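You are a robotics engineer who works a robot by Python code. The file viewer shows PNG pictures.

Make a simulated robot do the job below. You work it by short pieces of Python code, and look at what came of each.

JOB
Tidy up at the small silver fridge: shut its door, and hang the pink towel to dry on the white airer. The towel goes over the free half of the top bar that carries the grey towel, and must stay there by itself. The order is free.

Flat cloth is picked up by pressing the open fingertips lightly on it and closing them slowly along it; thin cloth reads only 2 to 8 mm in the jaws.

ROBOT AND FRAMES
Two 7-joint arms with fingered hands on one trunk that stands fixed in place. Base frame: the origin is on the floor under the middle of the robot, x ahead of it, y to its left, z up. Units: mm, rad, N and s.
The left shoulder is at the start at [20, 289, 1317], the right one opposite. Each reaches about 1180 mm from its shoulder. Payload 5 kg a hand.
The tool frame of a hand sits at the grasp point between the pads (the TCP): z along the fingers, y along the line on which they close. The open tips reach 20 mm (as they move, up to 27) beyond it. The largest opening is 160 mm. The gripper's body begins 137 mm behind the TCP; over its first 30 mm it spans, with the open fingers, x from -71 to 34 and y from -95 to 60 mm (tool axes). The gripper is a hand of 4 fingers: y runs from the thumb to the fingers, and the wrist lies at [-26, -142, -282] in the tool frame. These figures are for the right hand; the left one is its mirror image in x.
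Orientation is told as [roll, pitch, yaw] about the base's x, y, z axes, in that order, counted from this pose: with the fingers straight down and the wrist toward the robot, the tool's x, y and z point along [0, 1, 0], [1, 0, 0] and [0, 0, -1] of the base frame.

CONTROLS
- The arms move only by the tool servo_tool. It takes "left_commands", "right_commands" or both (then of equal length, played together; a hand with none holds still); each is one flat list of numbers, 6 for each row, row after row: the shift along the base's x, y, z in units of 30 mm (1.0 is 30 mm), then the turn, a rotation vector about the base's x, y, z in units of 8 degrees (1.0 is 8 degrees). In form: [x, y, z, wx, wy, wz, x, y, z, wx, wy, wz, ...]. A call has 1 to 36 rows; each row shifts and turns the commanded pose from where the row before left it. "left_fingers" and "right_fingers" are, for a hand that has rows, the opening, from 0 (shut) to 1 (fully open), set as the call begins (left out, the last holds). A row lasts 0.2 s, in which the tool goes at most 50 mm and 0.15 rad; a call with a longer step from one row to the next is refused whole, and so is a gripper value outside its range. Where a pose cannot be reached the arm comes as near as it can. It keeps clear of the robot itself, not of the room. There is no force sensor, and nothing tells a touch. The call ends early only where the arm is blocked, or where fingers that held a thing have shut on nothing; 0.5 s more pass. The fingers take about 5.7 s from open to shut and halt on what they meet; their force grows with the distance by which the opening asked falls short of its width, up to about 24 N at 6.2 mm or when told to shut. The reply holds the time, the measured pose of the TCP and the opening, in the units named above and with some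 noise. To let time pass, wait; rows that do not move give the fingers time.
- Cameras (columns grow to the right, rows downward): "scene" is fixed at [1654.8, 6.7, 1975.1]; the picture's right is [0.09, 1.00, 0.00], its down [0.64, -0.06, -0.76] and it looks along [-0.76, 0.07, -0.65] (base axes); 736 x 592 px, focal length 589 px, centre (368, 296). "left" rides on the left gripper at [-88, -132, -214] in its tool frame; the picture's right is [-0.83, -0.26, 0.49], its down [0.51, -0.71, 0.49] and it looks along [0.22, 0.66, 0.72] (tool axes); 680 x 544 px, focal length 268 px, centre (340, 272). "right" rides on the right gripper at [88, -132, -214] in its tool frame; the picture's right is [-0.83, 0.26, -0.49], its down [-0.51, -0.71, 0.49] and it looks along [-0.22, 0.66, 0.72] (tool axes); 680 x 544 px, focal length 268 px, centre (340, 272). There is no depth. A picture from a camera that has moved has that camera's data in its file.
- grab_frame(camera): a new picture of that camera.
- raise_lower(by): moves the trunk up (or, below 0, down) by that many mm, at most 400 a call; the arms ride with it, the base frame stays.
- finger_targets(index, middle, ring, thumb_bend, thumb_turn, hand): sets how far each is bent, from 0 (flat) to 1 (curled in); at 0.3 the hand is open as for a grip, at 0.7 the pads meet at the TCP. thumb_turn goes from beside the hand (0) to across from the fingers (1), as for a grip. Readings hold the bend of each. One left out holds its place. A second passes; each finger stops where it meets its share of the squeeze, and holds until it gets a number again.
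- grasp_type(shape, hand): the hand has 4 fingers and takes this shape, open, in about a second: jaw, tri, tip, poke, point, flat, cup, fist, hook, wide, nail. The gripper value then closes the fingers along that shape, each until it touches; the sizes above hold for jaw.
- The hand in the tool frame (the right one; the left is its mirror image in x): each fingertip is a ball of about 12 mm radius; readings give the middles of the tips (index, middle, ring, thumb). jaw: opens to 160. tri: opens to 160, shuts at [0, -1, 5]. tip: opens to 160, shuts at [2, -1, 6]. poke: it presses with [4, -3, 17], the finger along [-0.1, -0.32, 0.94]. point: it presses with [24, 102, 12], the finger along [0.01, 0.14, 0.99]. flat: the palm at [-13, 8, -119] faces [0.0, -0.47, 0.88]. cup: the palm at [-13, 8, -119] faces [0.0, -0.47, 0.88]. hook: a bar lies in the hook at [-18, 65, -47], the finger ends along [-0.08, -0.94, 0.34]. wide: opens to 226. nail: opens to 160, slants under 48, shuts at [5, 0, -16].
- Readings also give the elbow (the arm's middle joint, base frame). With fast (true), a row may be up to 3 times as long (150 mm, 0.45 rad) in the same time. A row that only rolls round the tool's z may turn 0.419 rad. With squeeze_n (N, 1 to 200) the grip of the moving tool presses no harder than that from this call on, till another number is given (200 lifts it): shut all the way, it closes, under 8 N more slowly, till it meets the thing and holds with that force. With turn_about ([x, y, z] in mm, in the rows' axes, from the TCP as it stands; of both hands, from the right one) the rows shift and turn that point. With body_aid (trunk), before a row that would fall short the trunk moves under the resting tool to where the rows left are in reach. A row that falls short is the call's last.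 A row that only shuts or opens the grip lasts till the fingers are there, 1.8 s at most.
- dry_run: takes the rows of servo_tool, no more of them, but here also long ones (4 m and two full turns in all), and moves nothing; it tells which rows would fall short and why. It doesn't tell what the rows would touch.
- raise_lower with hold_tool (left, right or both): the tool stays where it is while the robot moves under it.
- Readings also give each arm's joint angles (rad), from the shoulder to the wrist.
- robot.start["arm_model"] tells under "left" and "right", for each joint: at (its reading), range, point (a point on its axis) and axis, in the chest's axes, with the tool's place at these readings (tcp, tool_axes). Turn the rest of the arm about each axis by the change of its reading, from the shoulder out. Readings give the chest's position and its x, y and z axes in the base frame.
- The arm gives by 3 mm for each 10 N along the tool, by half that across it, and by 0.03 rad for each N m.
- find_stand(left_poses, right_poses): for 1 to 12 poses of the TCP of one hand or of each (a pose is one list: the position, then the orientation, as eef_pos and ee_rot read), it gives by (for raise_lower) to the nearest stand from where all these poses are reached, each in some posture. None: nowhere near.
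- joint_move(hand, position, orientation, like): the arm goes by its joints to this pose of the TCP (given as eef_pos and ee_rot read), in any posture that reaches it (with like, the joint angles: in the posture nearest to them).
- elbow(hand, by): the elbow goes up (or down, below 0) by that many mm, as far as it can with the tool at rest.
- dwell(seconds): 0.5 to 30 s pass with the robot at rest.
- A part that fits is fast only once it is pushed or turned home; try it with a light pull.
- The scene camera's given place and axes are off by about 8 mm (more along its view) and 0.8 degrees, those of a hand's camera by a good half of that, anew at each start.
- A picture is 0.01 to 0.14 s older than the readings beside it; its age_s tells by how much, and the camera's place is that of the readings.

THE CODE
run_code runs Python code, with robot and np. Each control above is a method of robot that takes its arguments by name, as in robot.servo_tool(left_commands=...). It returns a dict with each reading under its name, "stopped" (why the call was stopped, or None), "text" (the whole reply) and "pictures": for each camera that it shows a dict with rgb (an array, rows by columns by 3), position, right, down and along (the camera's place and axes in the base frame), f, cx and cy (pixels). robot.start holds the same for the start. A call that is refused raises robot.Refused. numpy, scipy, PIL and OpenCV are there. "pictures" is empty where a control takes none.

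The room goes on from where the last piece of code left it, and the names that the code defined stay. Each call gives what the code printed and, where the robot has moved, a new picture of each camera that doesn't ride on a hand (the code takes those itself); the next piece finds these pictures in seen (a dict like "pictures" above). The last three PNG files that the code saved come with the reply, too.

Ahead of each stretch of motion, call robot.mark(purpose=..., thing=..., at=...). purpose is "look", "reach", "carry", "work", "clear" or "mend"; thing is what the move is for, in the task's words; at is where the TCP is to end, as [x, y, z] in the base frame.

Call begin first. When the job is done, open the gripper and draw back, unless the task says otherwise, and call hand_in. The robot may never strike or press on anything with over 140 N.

Request:
begin()

```text
The code runs in /workdir/runs/start0.
time_s: 0.0
left_eef_pos: [525.9, 643.3, 1216.8]
left_ee_rot: [-0.002, -0.001, 0.0]
left_grip_width: 159.6
left_shape: jaw
left_bend: [0.3, 0.3, 0.3, 0.3, 0.97]
left_fingertips: [[-10.3, 90.7, 4.8], [18.7, 91.1, 6.2], [49.0, 93.7, 0.3], [-0.3, -92.8, 3.4]]
left_joint angles: [2.557, -0.037, -1.114, 1.923, -1.765, 1.052, 1.384]
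left_elbow: [281.7, 303.6, 1683.6]
right_eef_pos: [699.0, 43.5, 1197.3]
right_ee_rot: [0.0, 0.0, 0.001]
right_grip_width: 159.4
right_shape: jaw
right_bend: [0.3, 0.3, 0.3, 0.3, 0.97]
right_fingertips: [[10.9, 90.3, 5.7], [-19.0, 91.8, 6.1], [-48.0, 92.4, 0.0], [0.2, -93.0, 2.9]]
right_joint angles: [2.395, 0.119, 0.922, 1.67, 1.71, 0.934, -1.693]
right_elbow: [337.8, -314.1, 1628.1]
trunk travel left (down, up): [-319.0, 371.0]
chest position: [9.3, 3.2, 1315.7]
chest axes: [[1.0, 0.0, -0.007], [0.0, 1.0, -0.0028], [0.007, 0.0028, 1.0]]
at 0 s; pictures: scene
```

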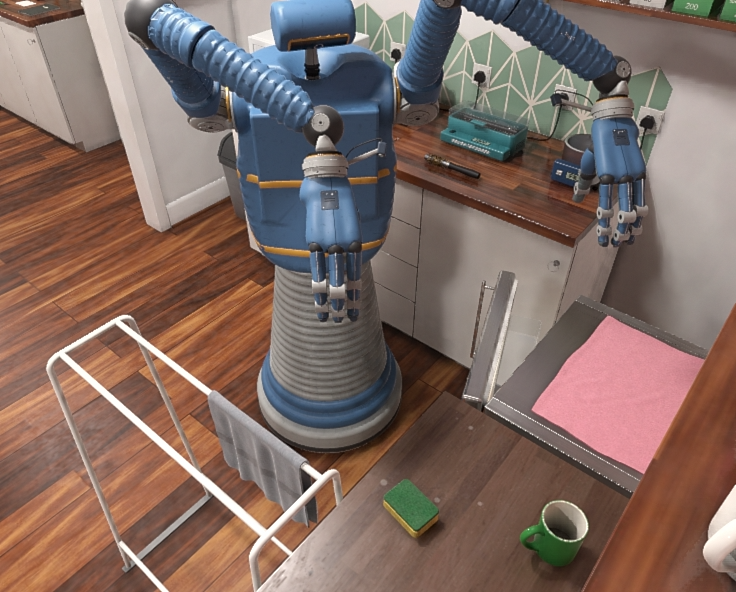

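```python
from PIL import Image
import json
print(robot.start.keys())
print(robot.start['text'])
print(robot.start['arm_model'])
P={}
for c in ['scene','left','right']:
    r=robot.grab_frame(camera=c)
    p=r['pictures'][c]; P[c]=p
    print(c,{k:v for k,v in p.items() if k!='rgb'})
    im=Image.fromarray(p['rgb']); im=im.resize((im.width*2,im.height*2),Image.LANCZOS); im.save(f'{c}0.png')
```

```text
dict_keys(['stopped', 'text', 'time_s', 'left_eef_pos', 'left_ee_rot', 'left_grip_width', 'left_shape', 'left_bend', 'left_fingertips', 'left_joint angles', 'left_elbow', 'right_eef_pos', 'right_ee_rot', 'right_grip_width', 'right_shape', 'right_bend', 'right_fingertips', 'right_joint angles', 'right_elbow', 'trunk travel left (down, up)', 'chest position', 'chest axes', 'pictures', 'arm_model'])
time_s: 0.0
left_eef_pos: [525.9, 643.3, 1216.8]
left_ee_rot: [-0.002, -0.001, 0.0]
left_grip_width: 159.6
left_shape: jaw
left_bend: [0.3, 0.3, 0.3, 0.3, 0.97]
left_fingertips: [[-10.3, 90.7, 4.8], [18.7, 91.1, 6.2], [49.0, 93.7, 0.3], [-0.3, -92.8, 3.4]]
left_joint angles: [2.557, -0.037, -1.114, 1.923, -1.765, 1.052, 1.384]
left_elbow: [281.7, 303.6, 1683.6]
right_eef_pos: [699.0, 43.5, 1197.3]
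right_ee_rot: [0.0, 0.0, 0.001]
right_grip_width: 159.4
right_shape: jaw
right_bend: [0.3, 0.3, 0.3, 0.3, 0.97]
right_fingertips: [[10.9, 90.3, 5.7], [-19.0, 91.8, 6.1], [-48.0, 92.4, 0.0], [0.2, -93.0, 2.9]]
right_joint angles: [2.395, 0.119, 0.922, 1.67, 1.71, 0.934, -1.693]
right_elbow: [337.8, -314.1, 1628.1]
trunk travel left (down, up): [-319.0, 371.0]
chest position: [9.3, 3.2, 1315.7]
chest axes: [[1.0, 0.0, -0.007], [0.0, 1.0, -0.0028], [0.007, 0.0028, 1.0]]
{'left': {'at': [2.55743, -0.03613, -1.11352, 1.92283, -1.76505, 1.05243, 1.3837], 'range': [[-1.15192, 2.96706], [-0.40143, 2.56563], [-2.56563, 2.56563], [0.03491, 2.51327], [-2.86234, 2.86234], [-2.00713, 2.00713], [-3.00197, 3.00197]], 'point': [[10.8, 204.6, 1.6], [10.8, 285.4, 1.8], [83.9, 280.2, 114.2], [268.1, 299.3, 369.0], [313.6, 421.8, 329.3], [363.0, 661.9, 192.6], [396.7, 662.1, 149.1]], 'axis': [[0.0, -1.0, -0.0028], [-0.838, -0.0015, 0.5457], [-0.5453, 0.0384, -0.8374], [-0.7432, 0.4397, 0.5042], [-0.1758, -0.8555, 0.487], [-0.7768, -0.1833, -0.6025], [-0.6123, -0.0033, 0.7906]], 'slides': [False, False, False, False, False, False, False], 'tcp': [509.1, 636.7, -87.5], 'tool_axes': [[0.0001, 1.0, 0.0043], [0.9999, -0.0002, 0.0133], [0.0133, 0.0043, -0.9999]]}, 'right': {'at': [2.39546, 0.11921, 0.92084, 1.66976, 1.71112, 0.93323, -1.69349], 'range': [[-1.15192, 2.96706], [-0.40143, 2.56563], [-2.56563, 2.56563], [0.03491, 2.51327], [-2.86234, 2.86234], [-2.00713, 2.00713], [-3.00197, 3.00197]], 'point': [[10.8, -211.9, 0.4], [10.8, -292.8, 0.2], [100.5, -309.0, 98.6], [327.6, -319.5, 316.6], [410.9, -215.3, 287.0], [535.1, 9.1, 173.0], [568.8, 9.3, 129.5]], 'axis': [[0.0, -1.0, -0.0028], [0.739, 0.0019, -0.6737], [0.6689, -0.121, 0.7334], [-0.5398, 0.5993, 0.5912], [0.4425, 0.7994, -0.4063],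 [-0.7846, 0.1257, -0.6071], [0.6124, 0.0038, -0.7906]], 'slides': [False, False, False, False, False, False, False], 'tcp': [681.3, 36.8, -106.9], 'tool_axes': [[0.0003, 1.0, 0.005], [0.9999, -0.0003, 0.0133], [0.0133, 0.005, -0.9999]]}}
scene {'position': array([1654.8,    6.7, 1975.1]), 'right': array([0.0939, 0.9956, 0.    ]), 'down': array([ 0.644 , -0.0607, -0.7626]), 'along': array([-0.7593,  0.0716, -0.6468]), 'f': 589.4, 'cx': 368.0, 'cy': 296.0, 'age_s': 0.099}
left {'position': array([ 393.1,  556.6, 1430.8]), 'right': array([-0.2583, -0.8351, -0.4856]), 'down': array([-0.7101,  0.505 , -0.4906]), 'along': array([ 0.655 ,  0.2181, -0.7235]), 'f': 268.1, 'cx': 340.0, 'cy': 272.0, 'age_s': 0.124}
right {'position': array([ 566.1,  130.8, 1412.5]), 'right': array([ 0.2598, -0.8334,  0.4879]), 'down': array([-0.7093, -0.5075, -0.4893]), 'along': array([ 0.6554, -0.2189, -0.7229]), 'f': 268.1, 'cx': 340.0, 'cy': 272.0, 'age_s': 0.126}
at 0 s; pictures: scene0.png, left0.png, right0.png
```

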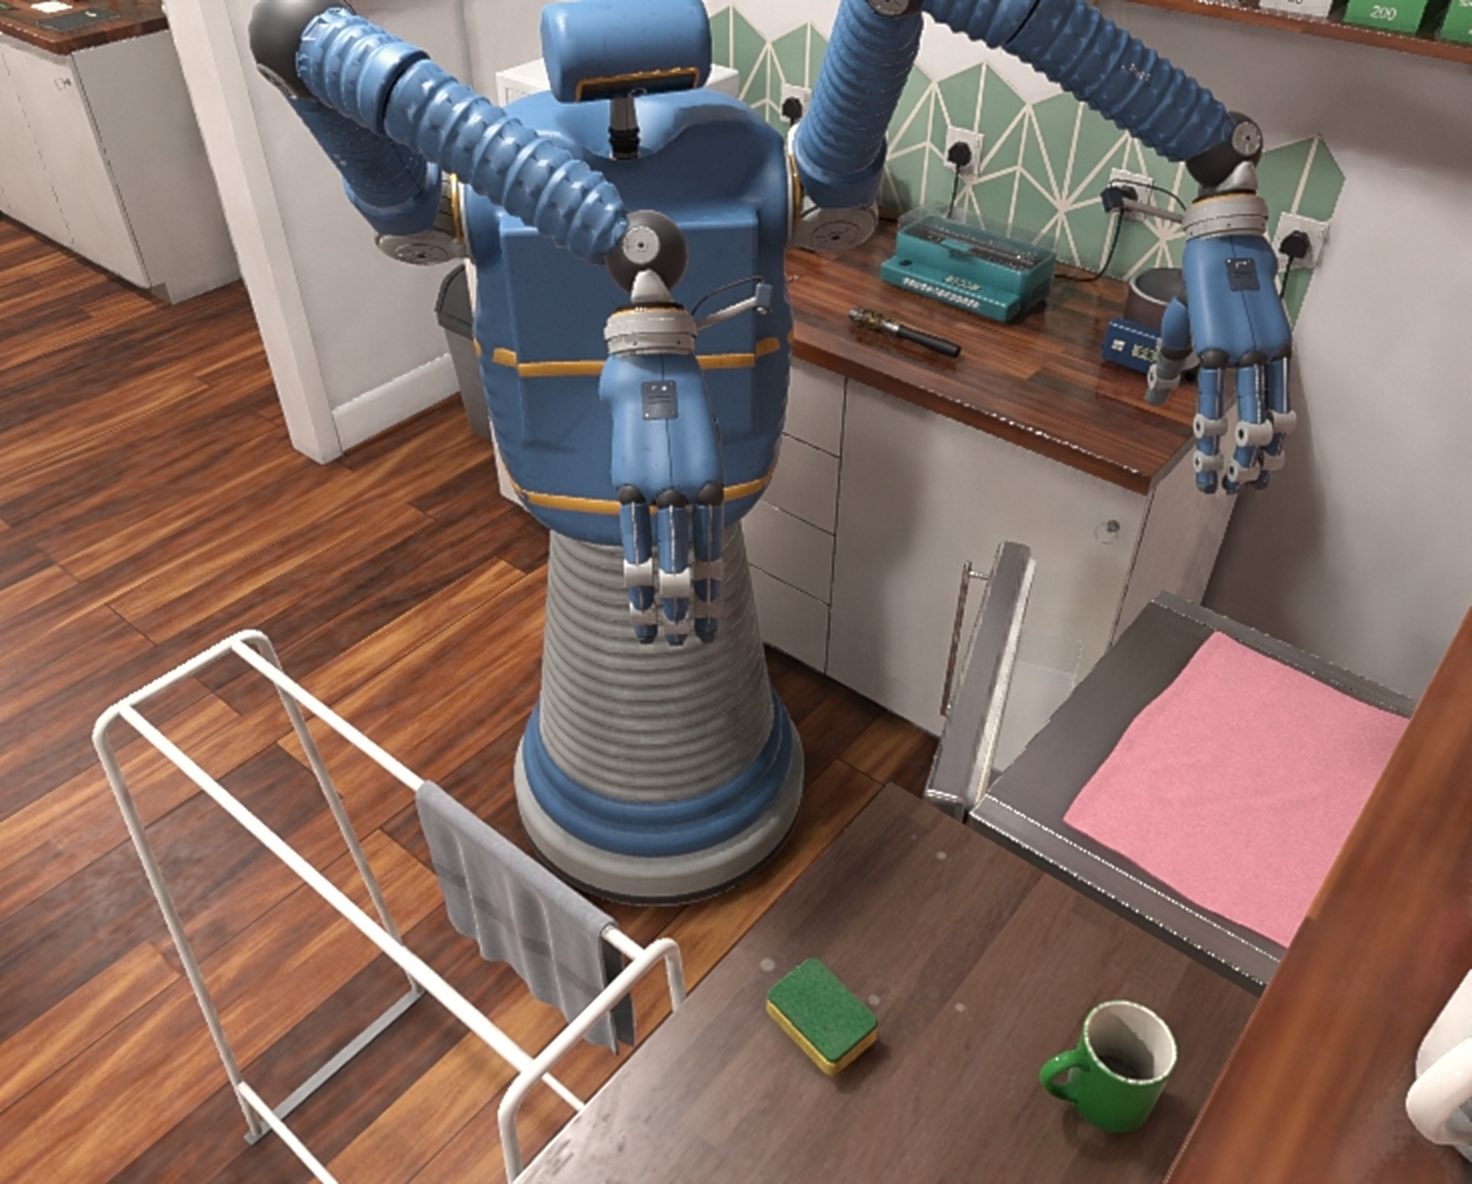

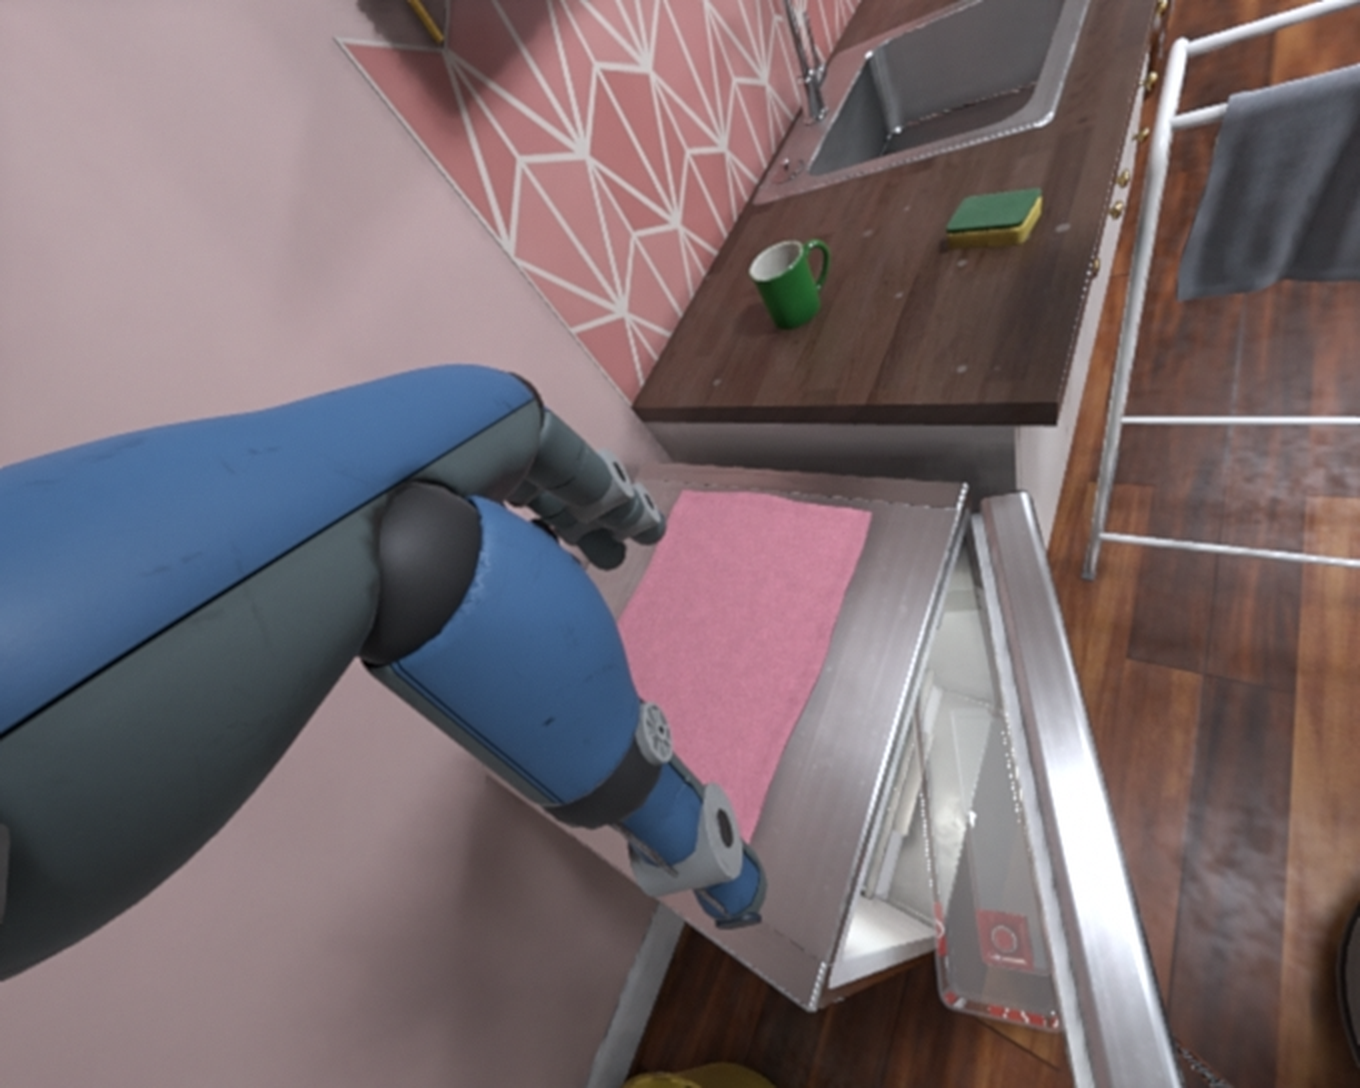

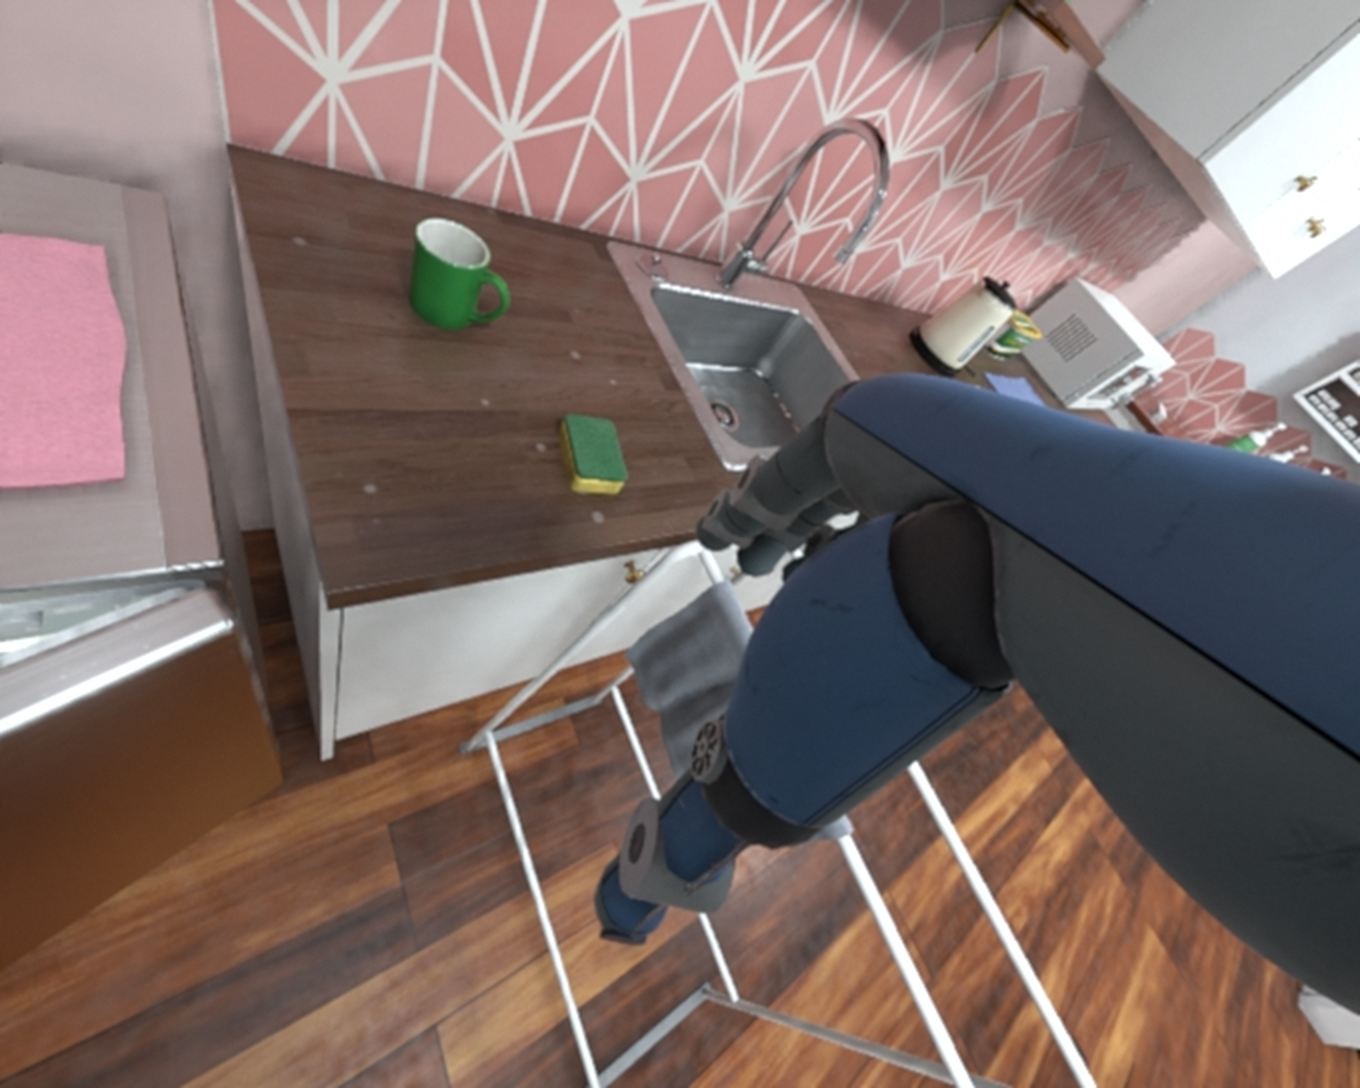

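```python
from PIL import ImageDraw
import cv2
def ray(p,u,v):
    d=np.array(p['along'])+np.array(p['right'])*(u-p['cx'])/p['f']+np.array(p['down'])*(v-p['cy'])/p['f']
    return np.array(p['position'],float),d/np.linalg.norm(d)
def proj(p,X):
    d=np.array(X,float)-p['position']
    z=d@p['along']
    return np.array([p['cx']+p['f']*(d@p['right'])/z,p['cy']+p['f']*(d@p['down'])/z])
def tri(obs):
    A=np.zeros((3,3));b=np.zeros(3)
    for p,u,v in obs:
        o,d=ray(p,u,v);M=np.eye(3)-np.outer(d,d);A+=M;b+=M@o
    X=np.linalg.solve(A,b)
    return X,[np.round(proj(p,X)-[u,v],1) for p,u,v in obs]
def onz(p,u,v,z):
    o,d=ray(p,u,v);return o+d*(z-o[2])/d[2]
def crop(p,x0,y0,x1,y1,s,name,step=20,pts=None):
    im=Image.fromarray(p['rgb']).crop((x0,y0,x1,y1)).resize(((x1-x0)*s,(y1-y0)*s),Image.BICUBIC)
    d=ImageDraw.Draw(im)
    for x in range((x0//step+1)*step,x1,step):
        d.line([((x-x0)*s,0),((x-x0)*s,8)],fill='yellow');d.text(((x-x0)*s+2,8),str(x),fill='yellow')
        for y in range((y0//step+1)*step,y1,step):
            X,Y=(x-x0)*s,(y-y0)*s
            d.line([(X-2,Y),(X+2,Y)],fill='cyan');d.line([(X,Y-2),(X,Y+2)],fill='cyan')
    for y in range((y0//step+1)*step,y1,step):
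        d.line([(0,(y-y0)*s),(8,(y-y0)*s)],fill='yellow');d.text((10,(y-y0)*s-4),str(y),fill='yellow')
    if pts is not None:
        for X in pts:
            u,v=proj(p,X);U,V=(u-x0)*s,(v-y0)*s
            d.ellipse([U-4,V-4,U+4,V+4],outline='lime')
    im.save(name)
crop(P['scene'],430,250,736,510,4,'a.png')
crop(P['left'],280,180,620,544,4,'b.png')
crop(P['right'],0,50,340,400,4,'c.png')
```

```text
at 0 s; pictures: a.png, b.png, c.png
```

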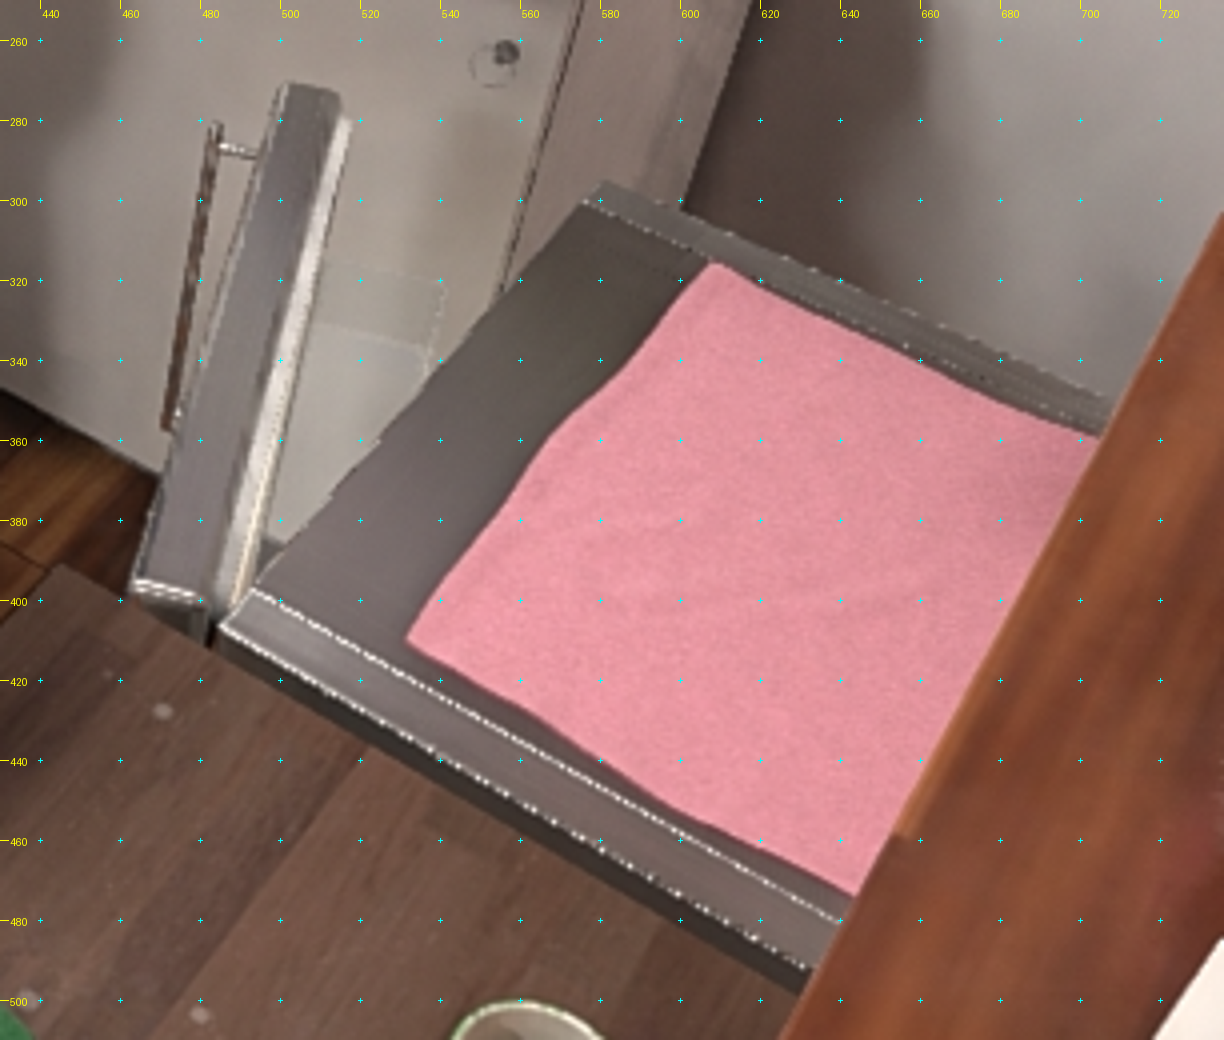

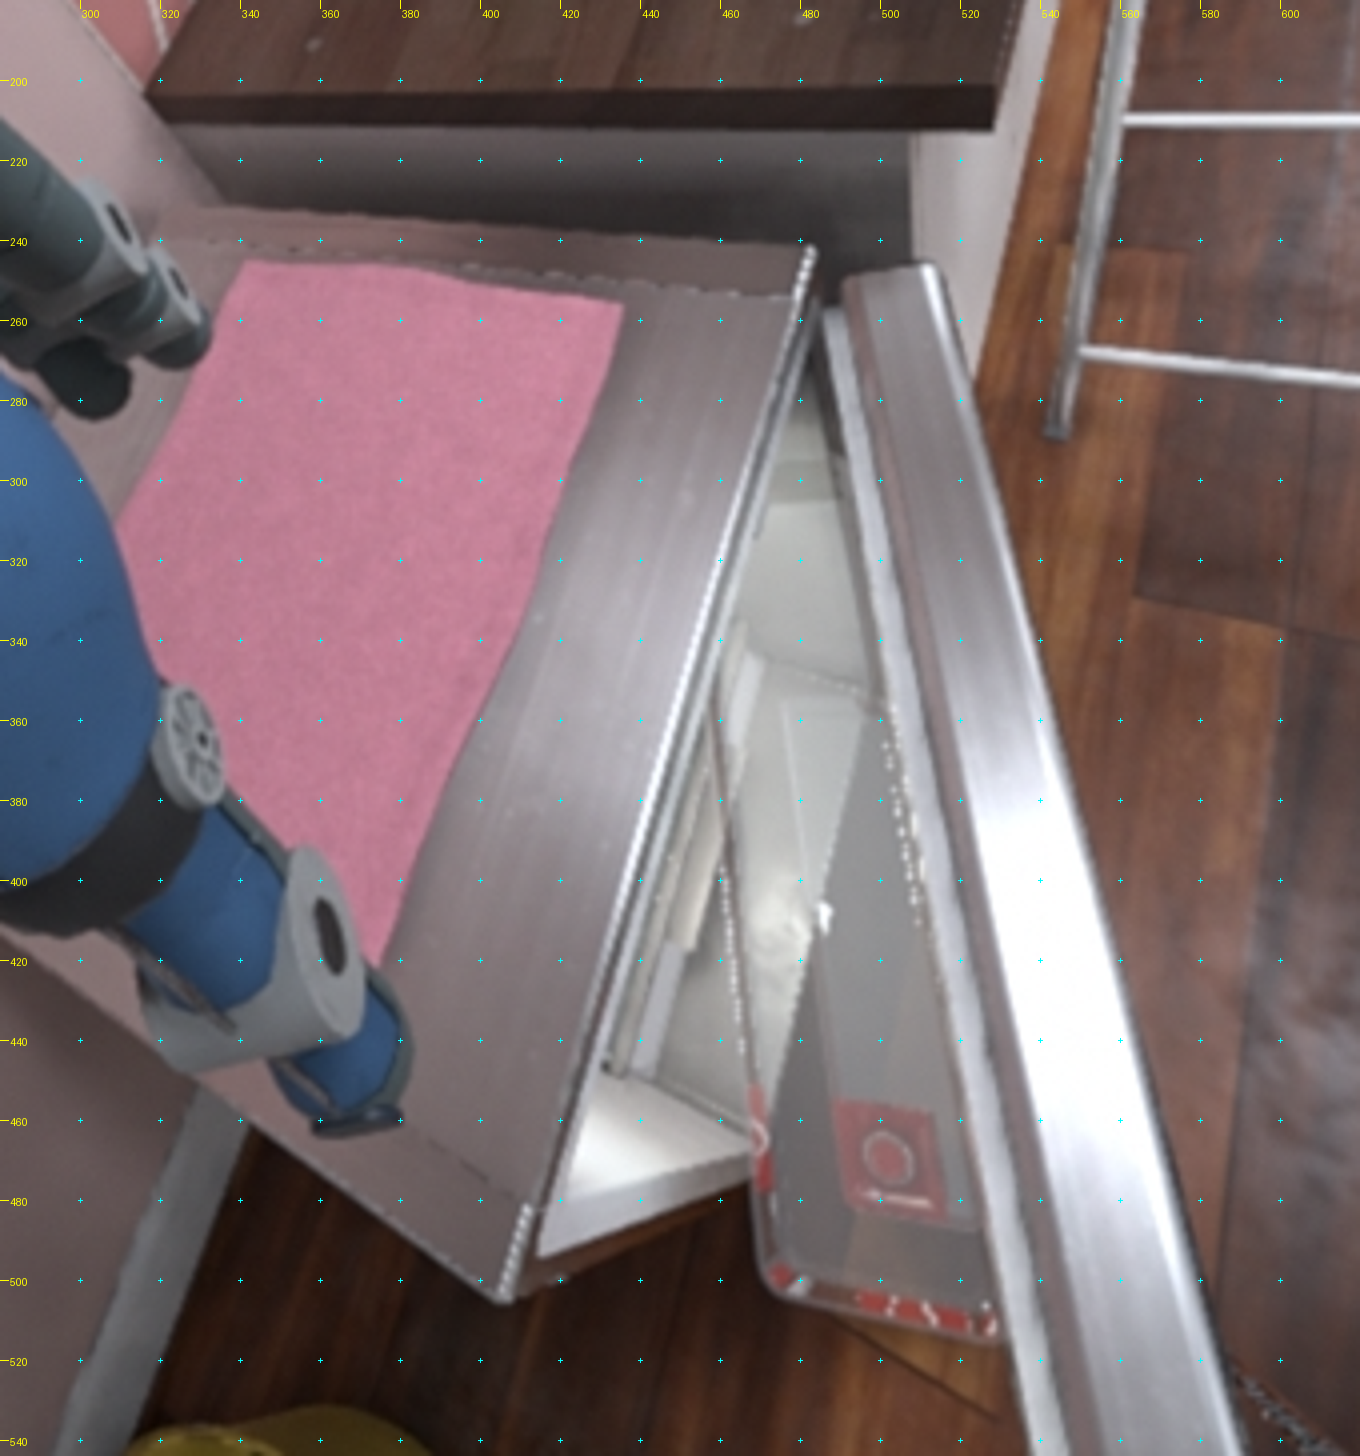

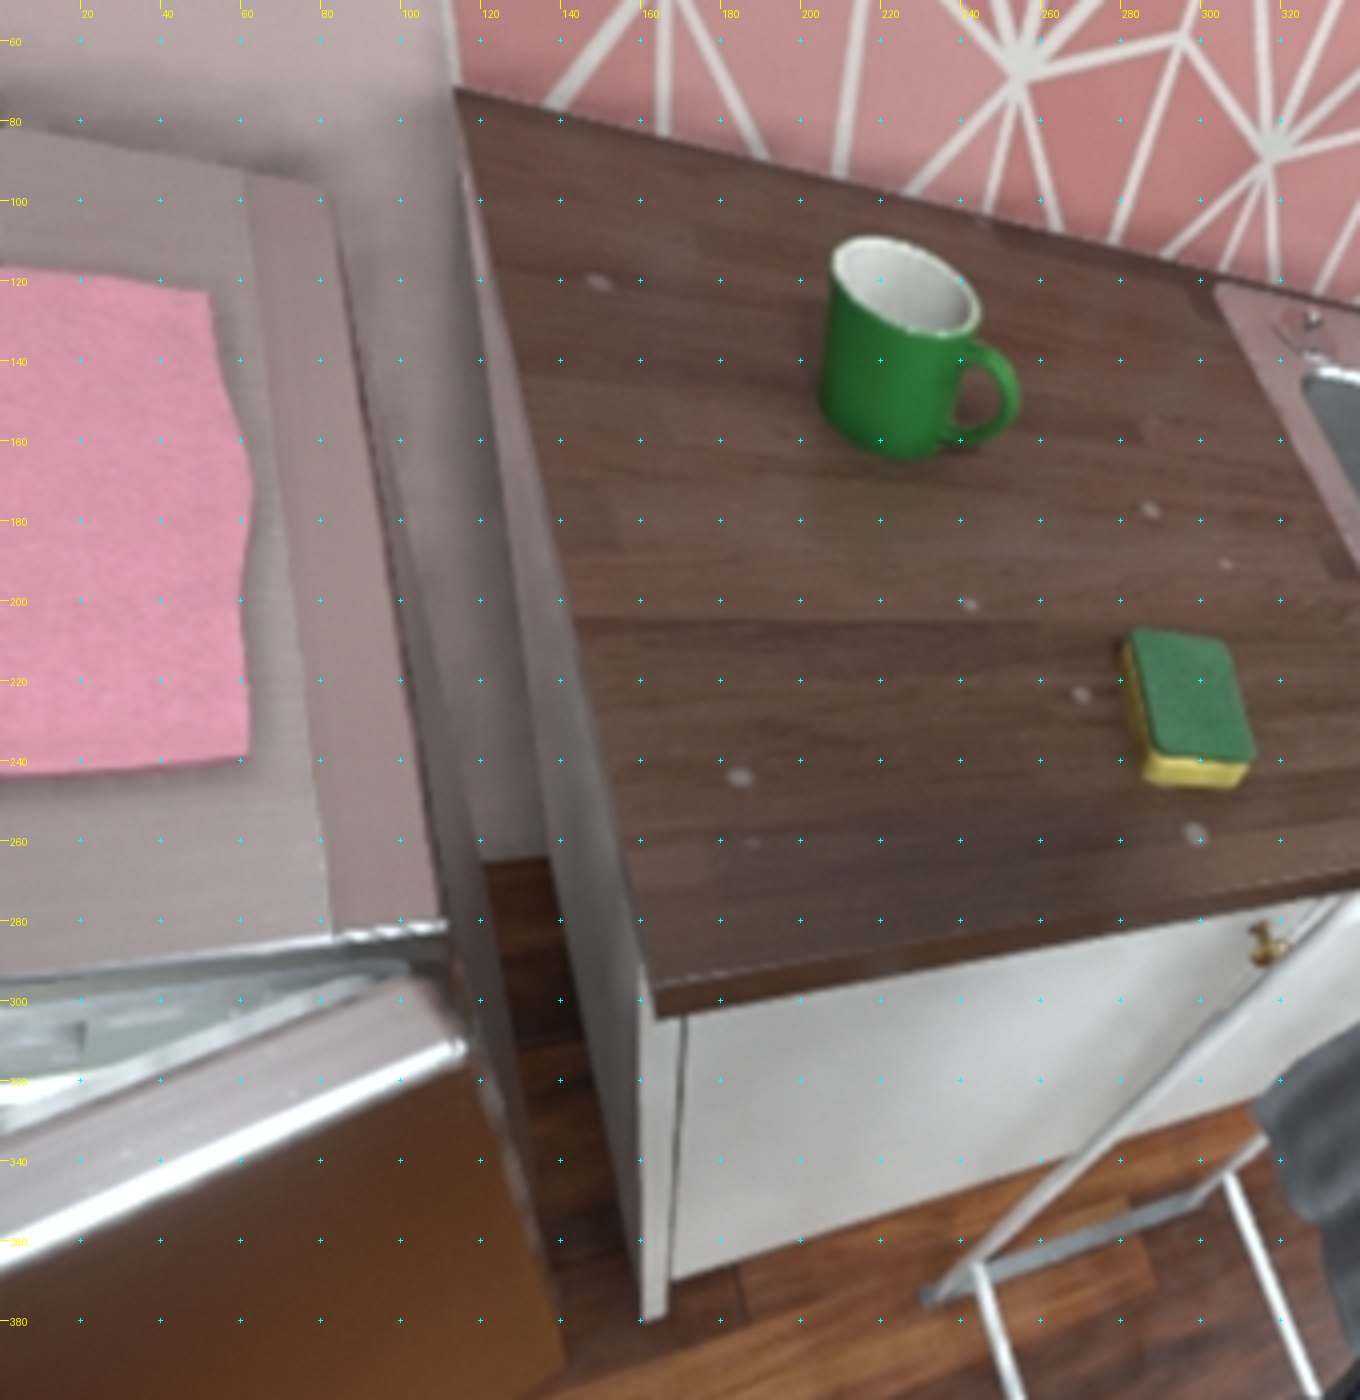

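```python
crop(P['scene'],30,290,370,592,4,'a.png')
crop(P['left'],340,0,680,300,4,'b.png')
crop(P['right'],220,250,560,544,4,'c.png')
```

```text
at 0 s; pictures: a.png, b.png, c.png
```

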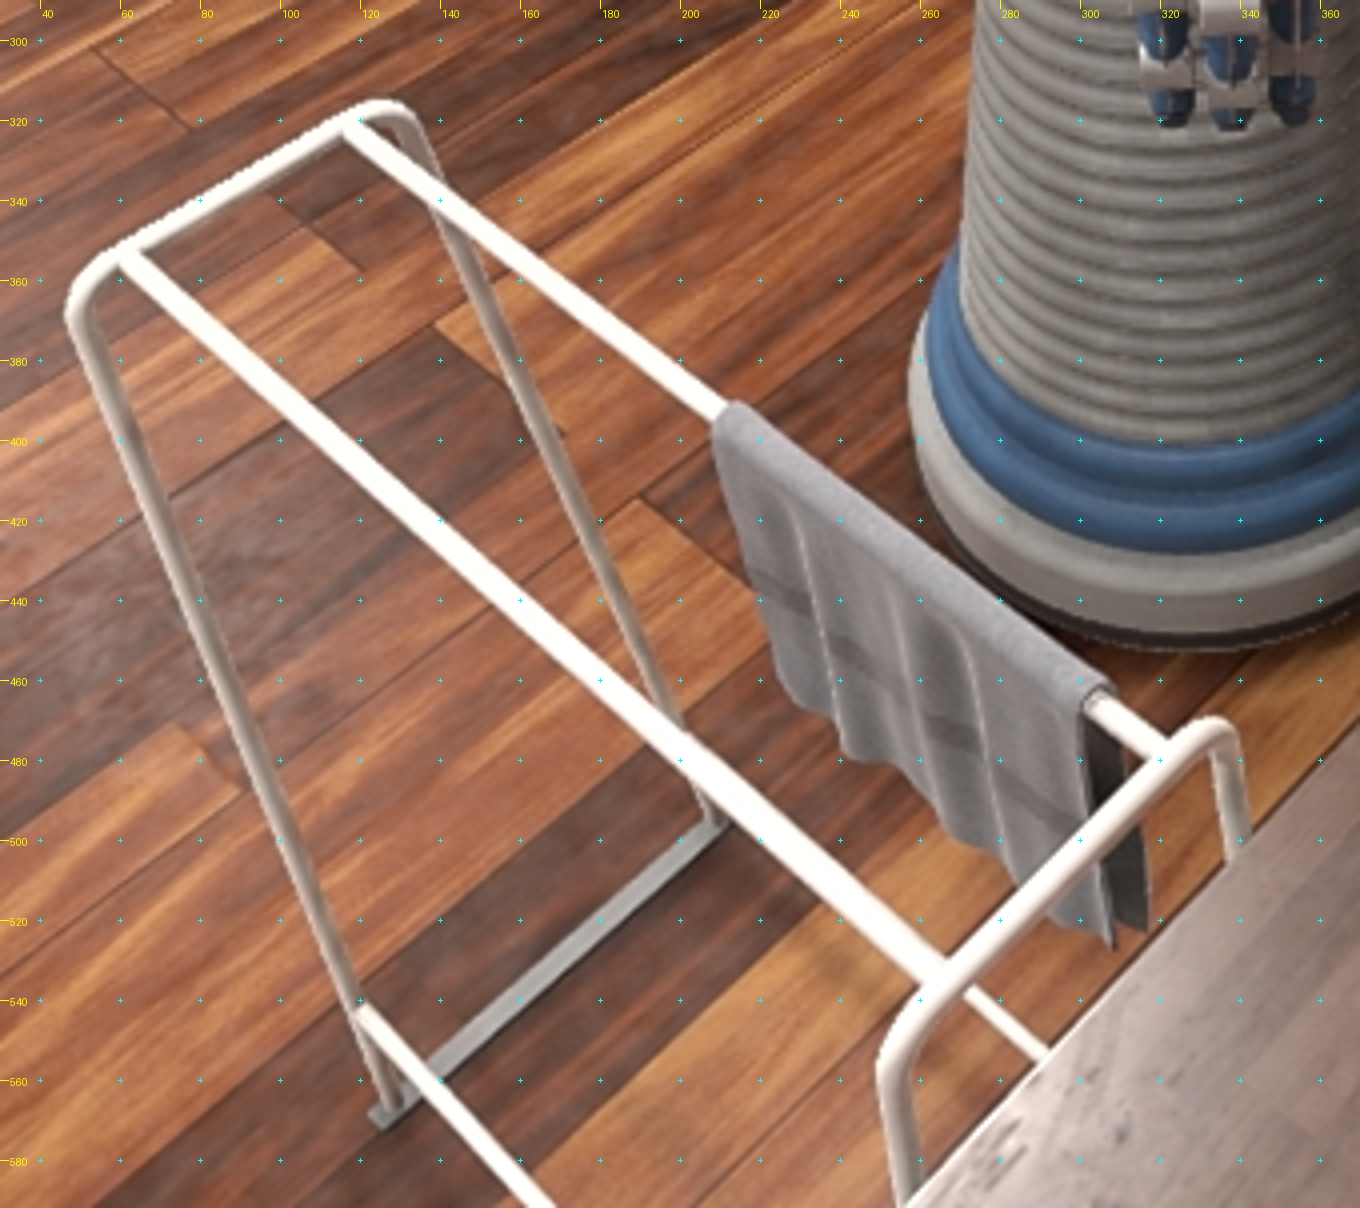

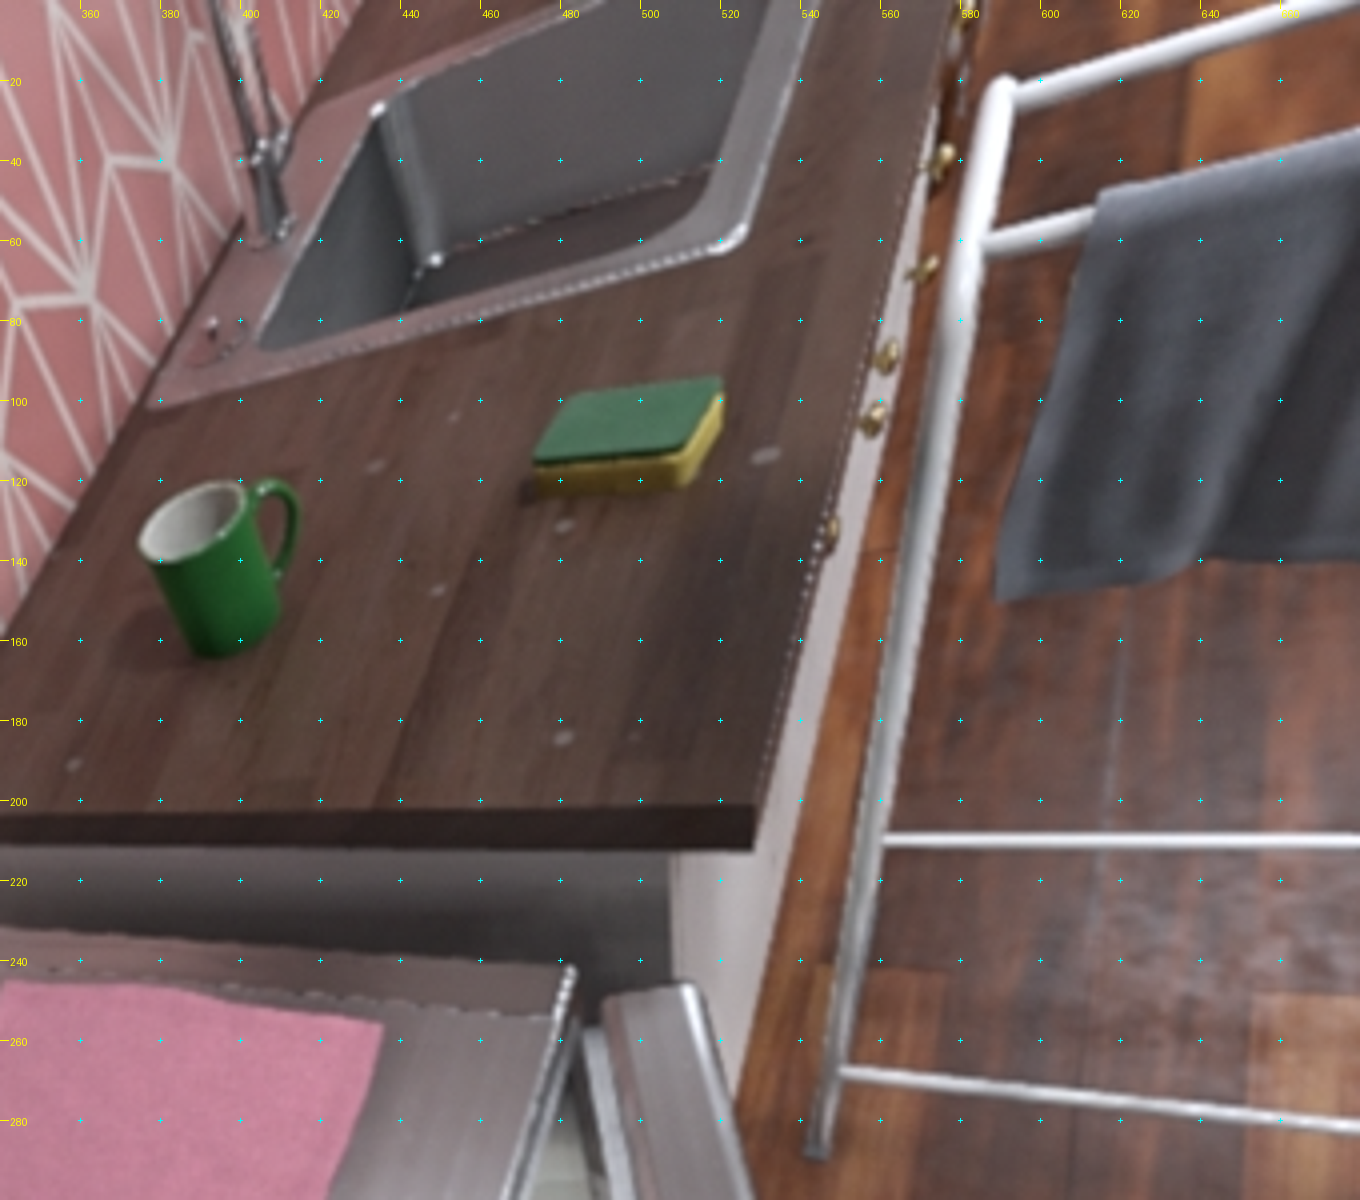

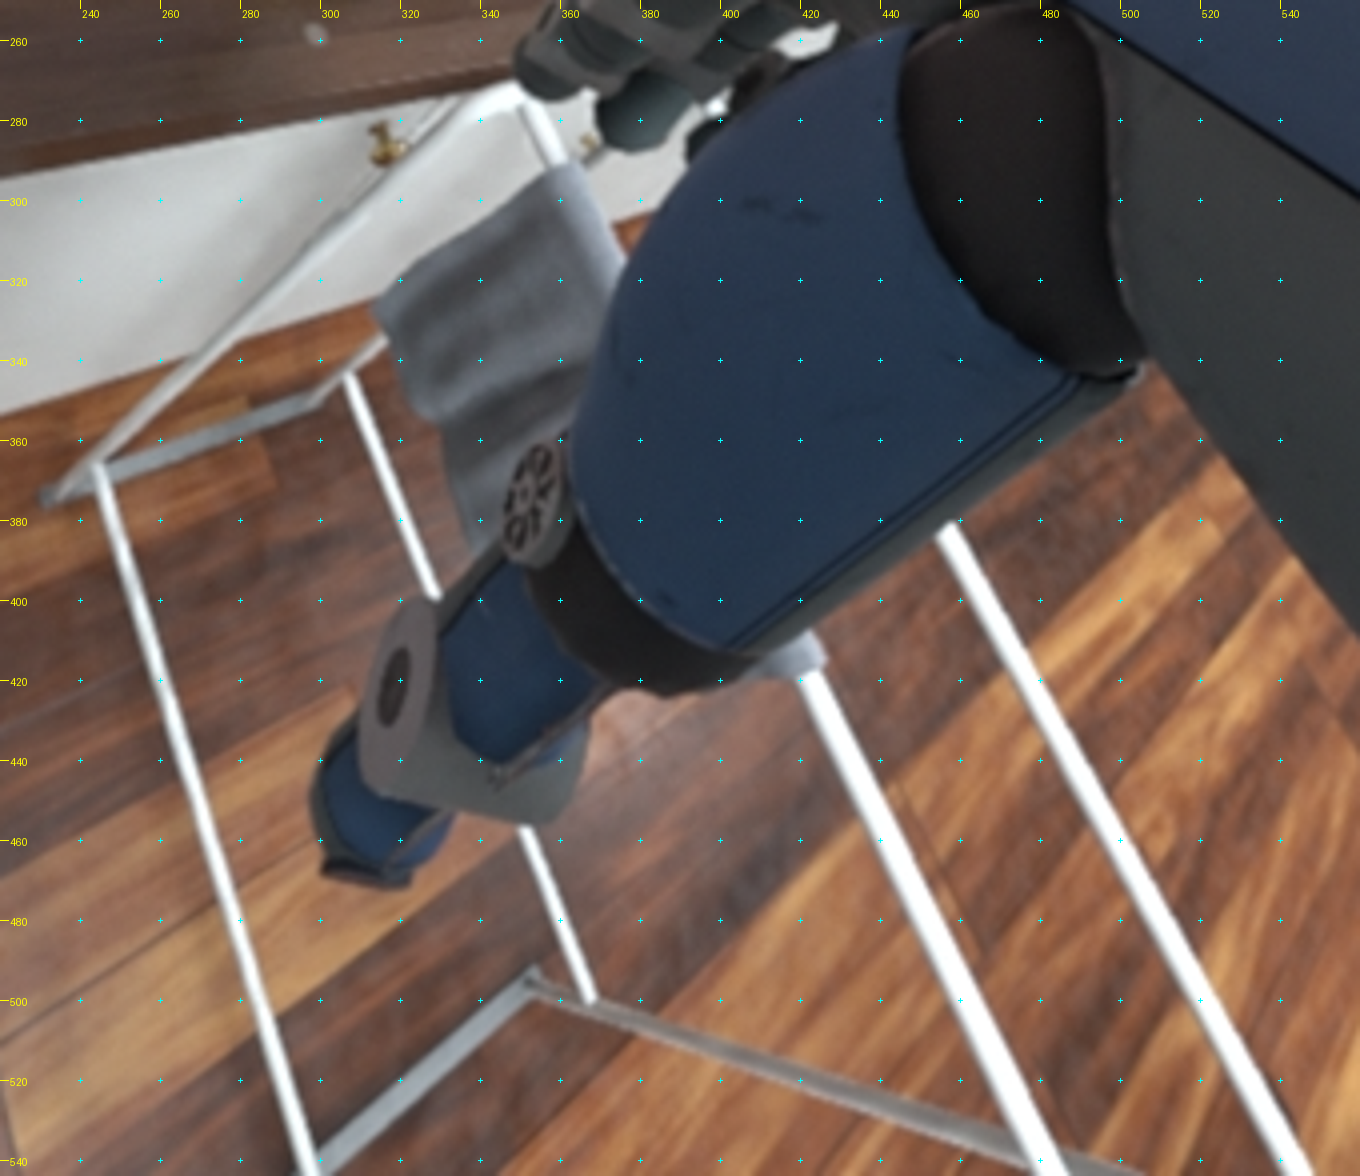

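```python
crop(P['scene'],330,380,640,592,4,'a.png')
crop(P['scene'],270,110,420,340,5,'b.png')
crop(P['scene'],540,50,690,260,5,'c.png')
```

```text
at 0 s; pictures: a.png, b.png, c.png
```

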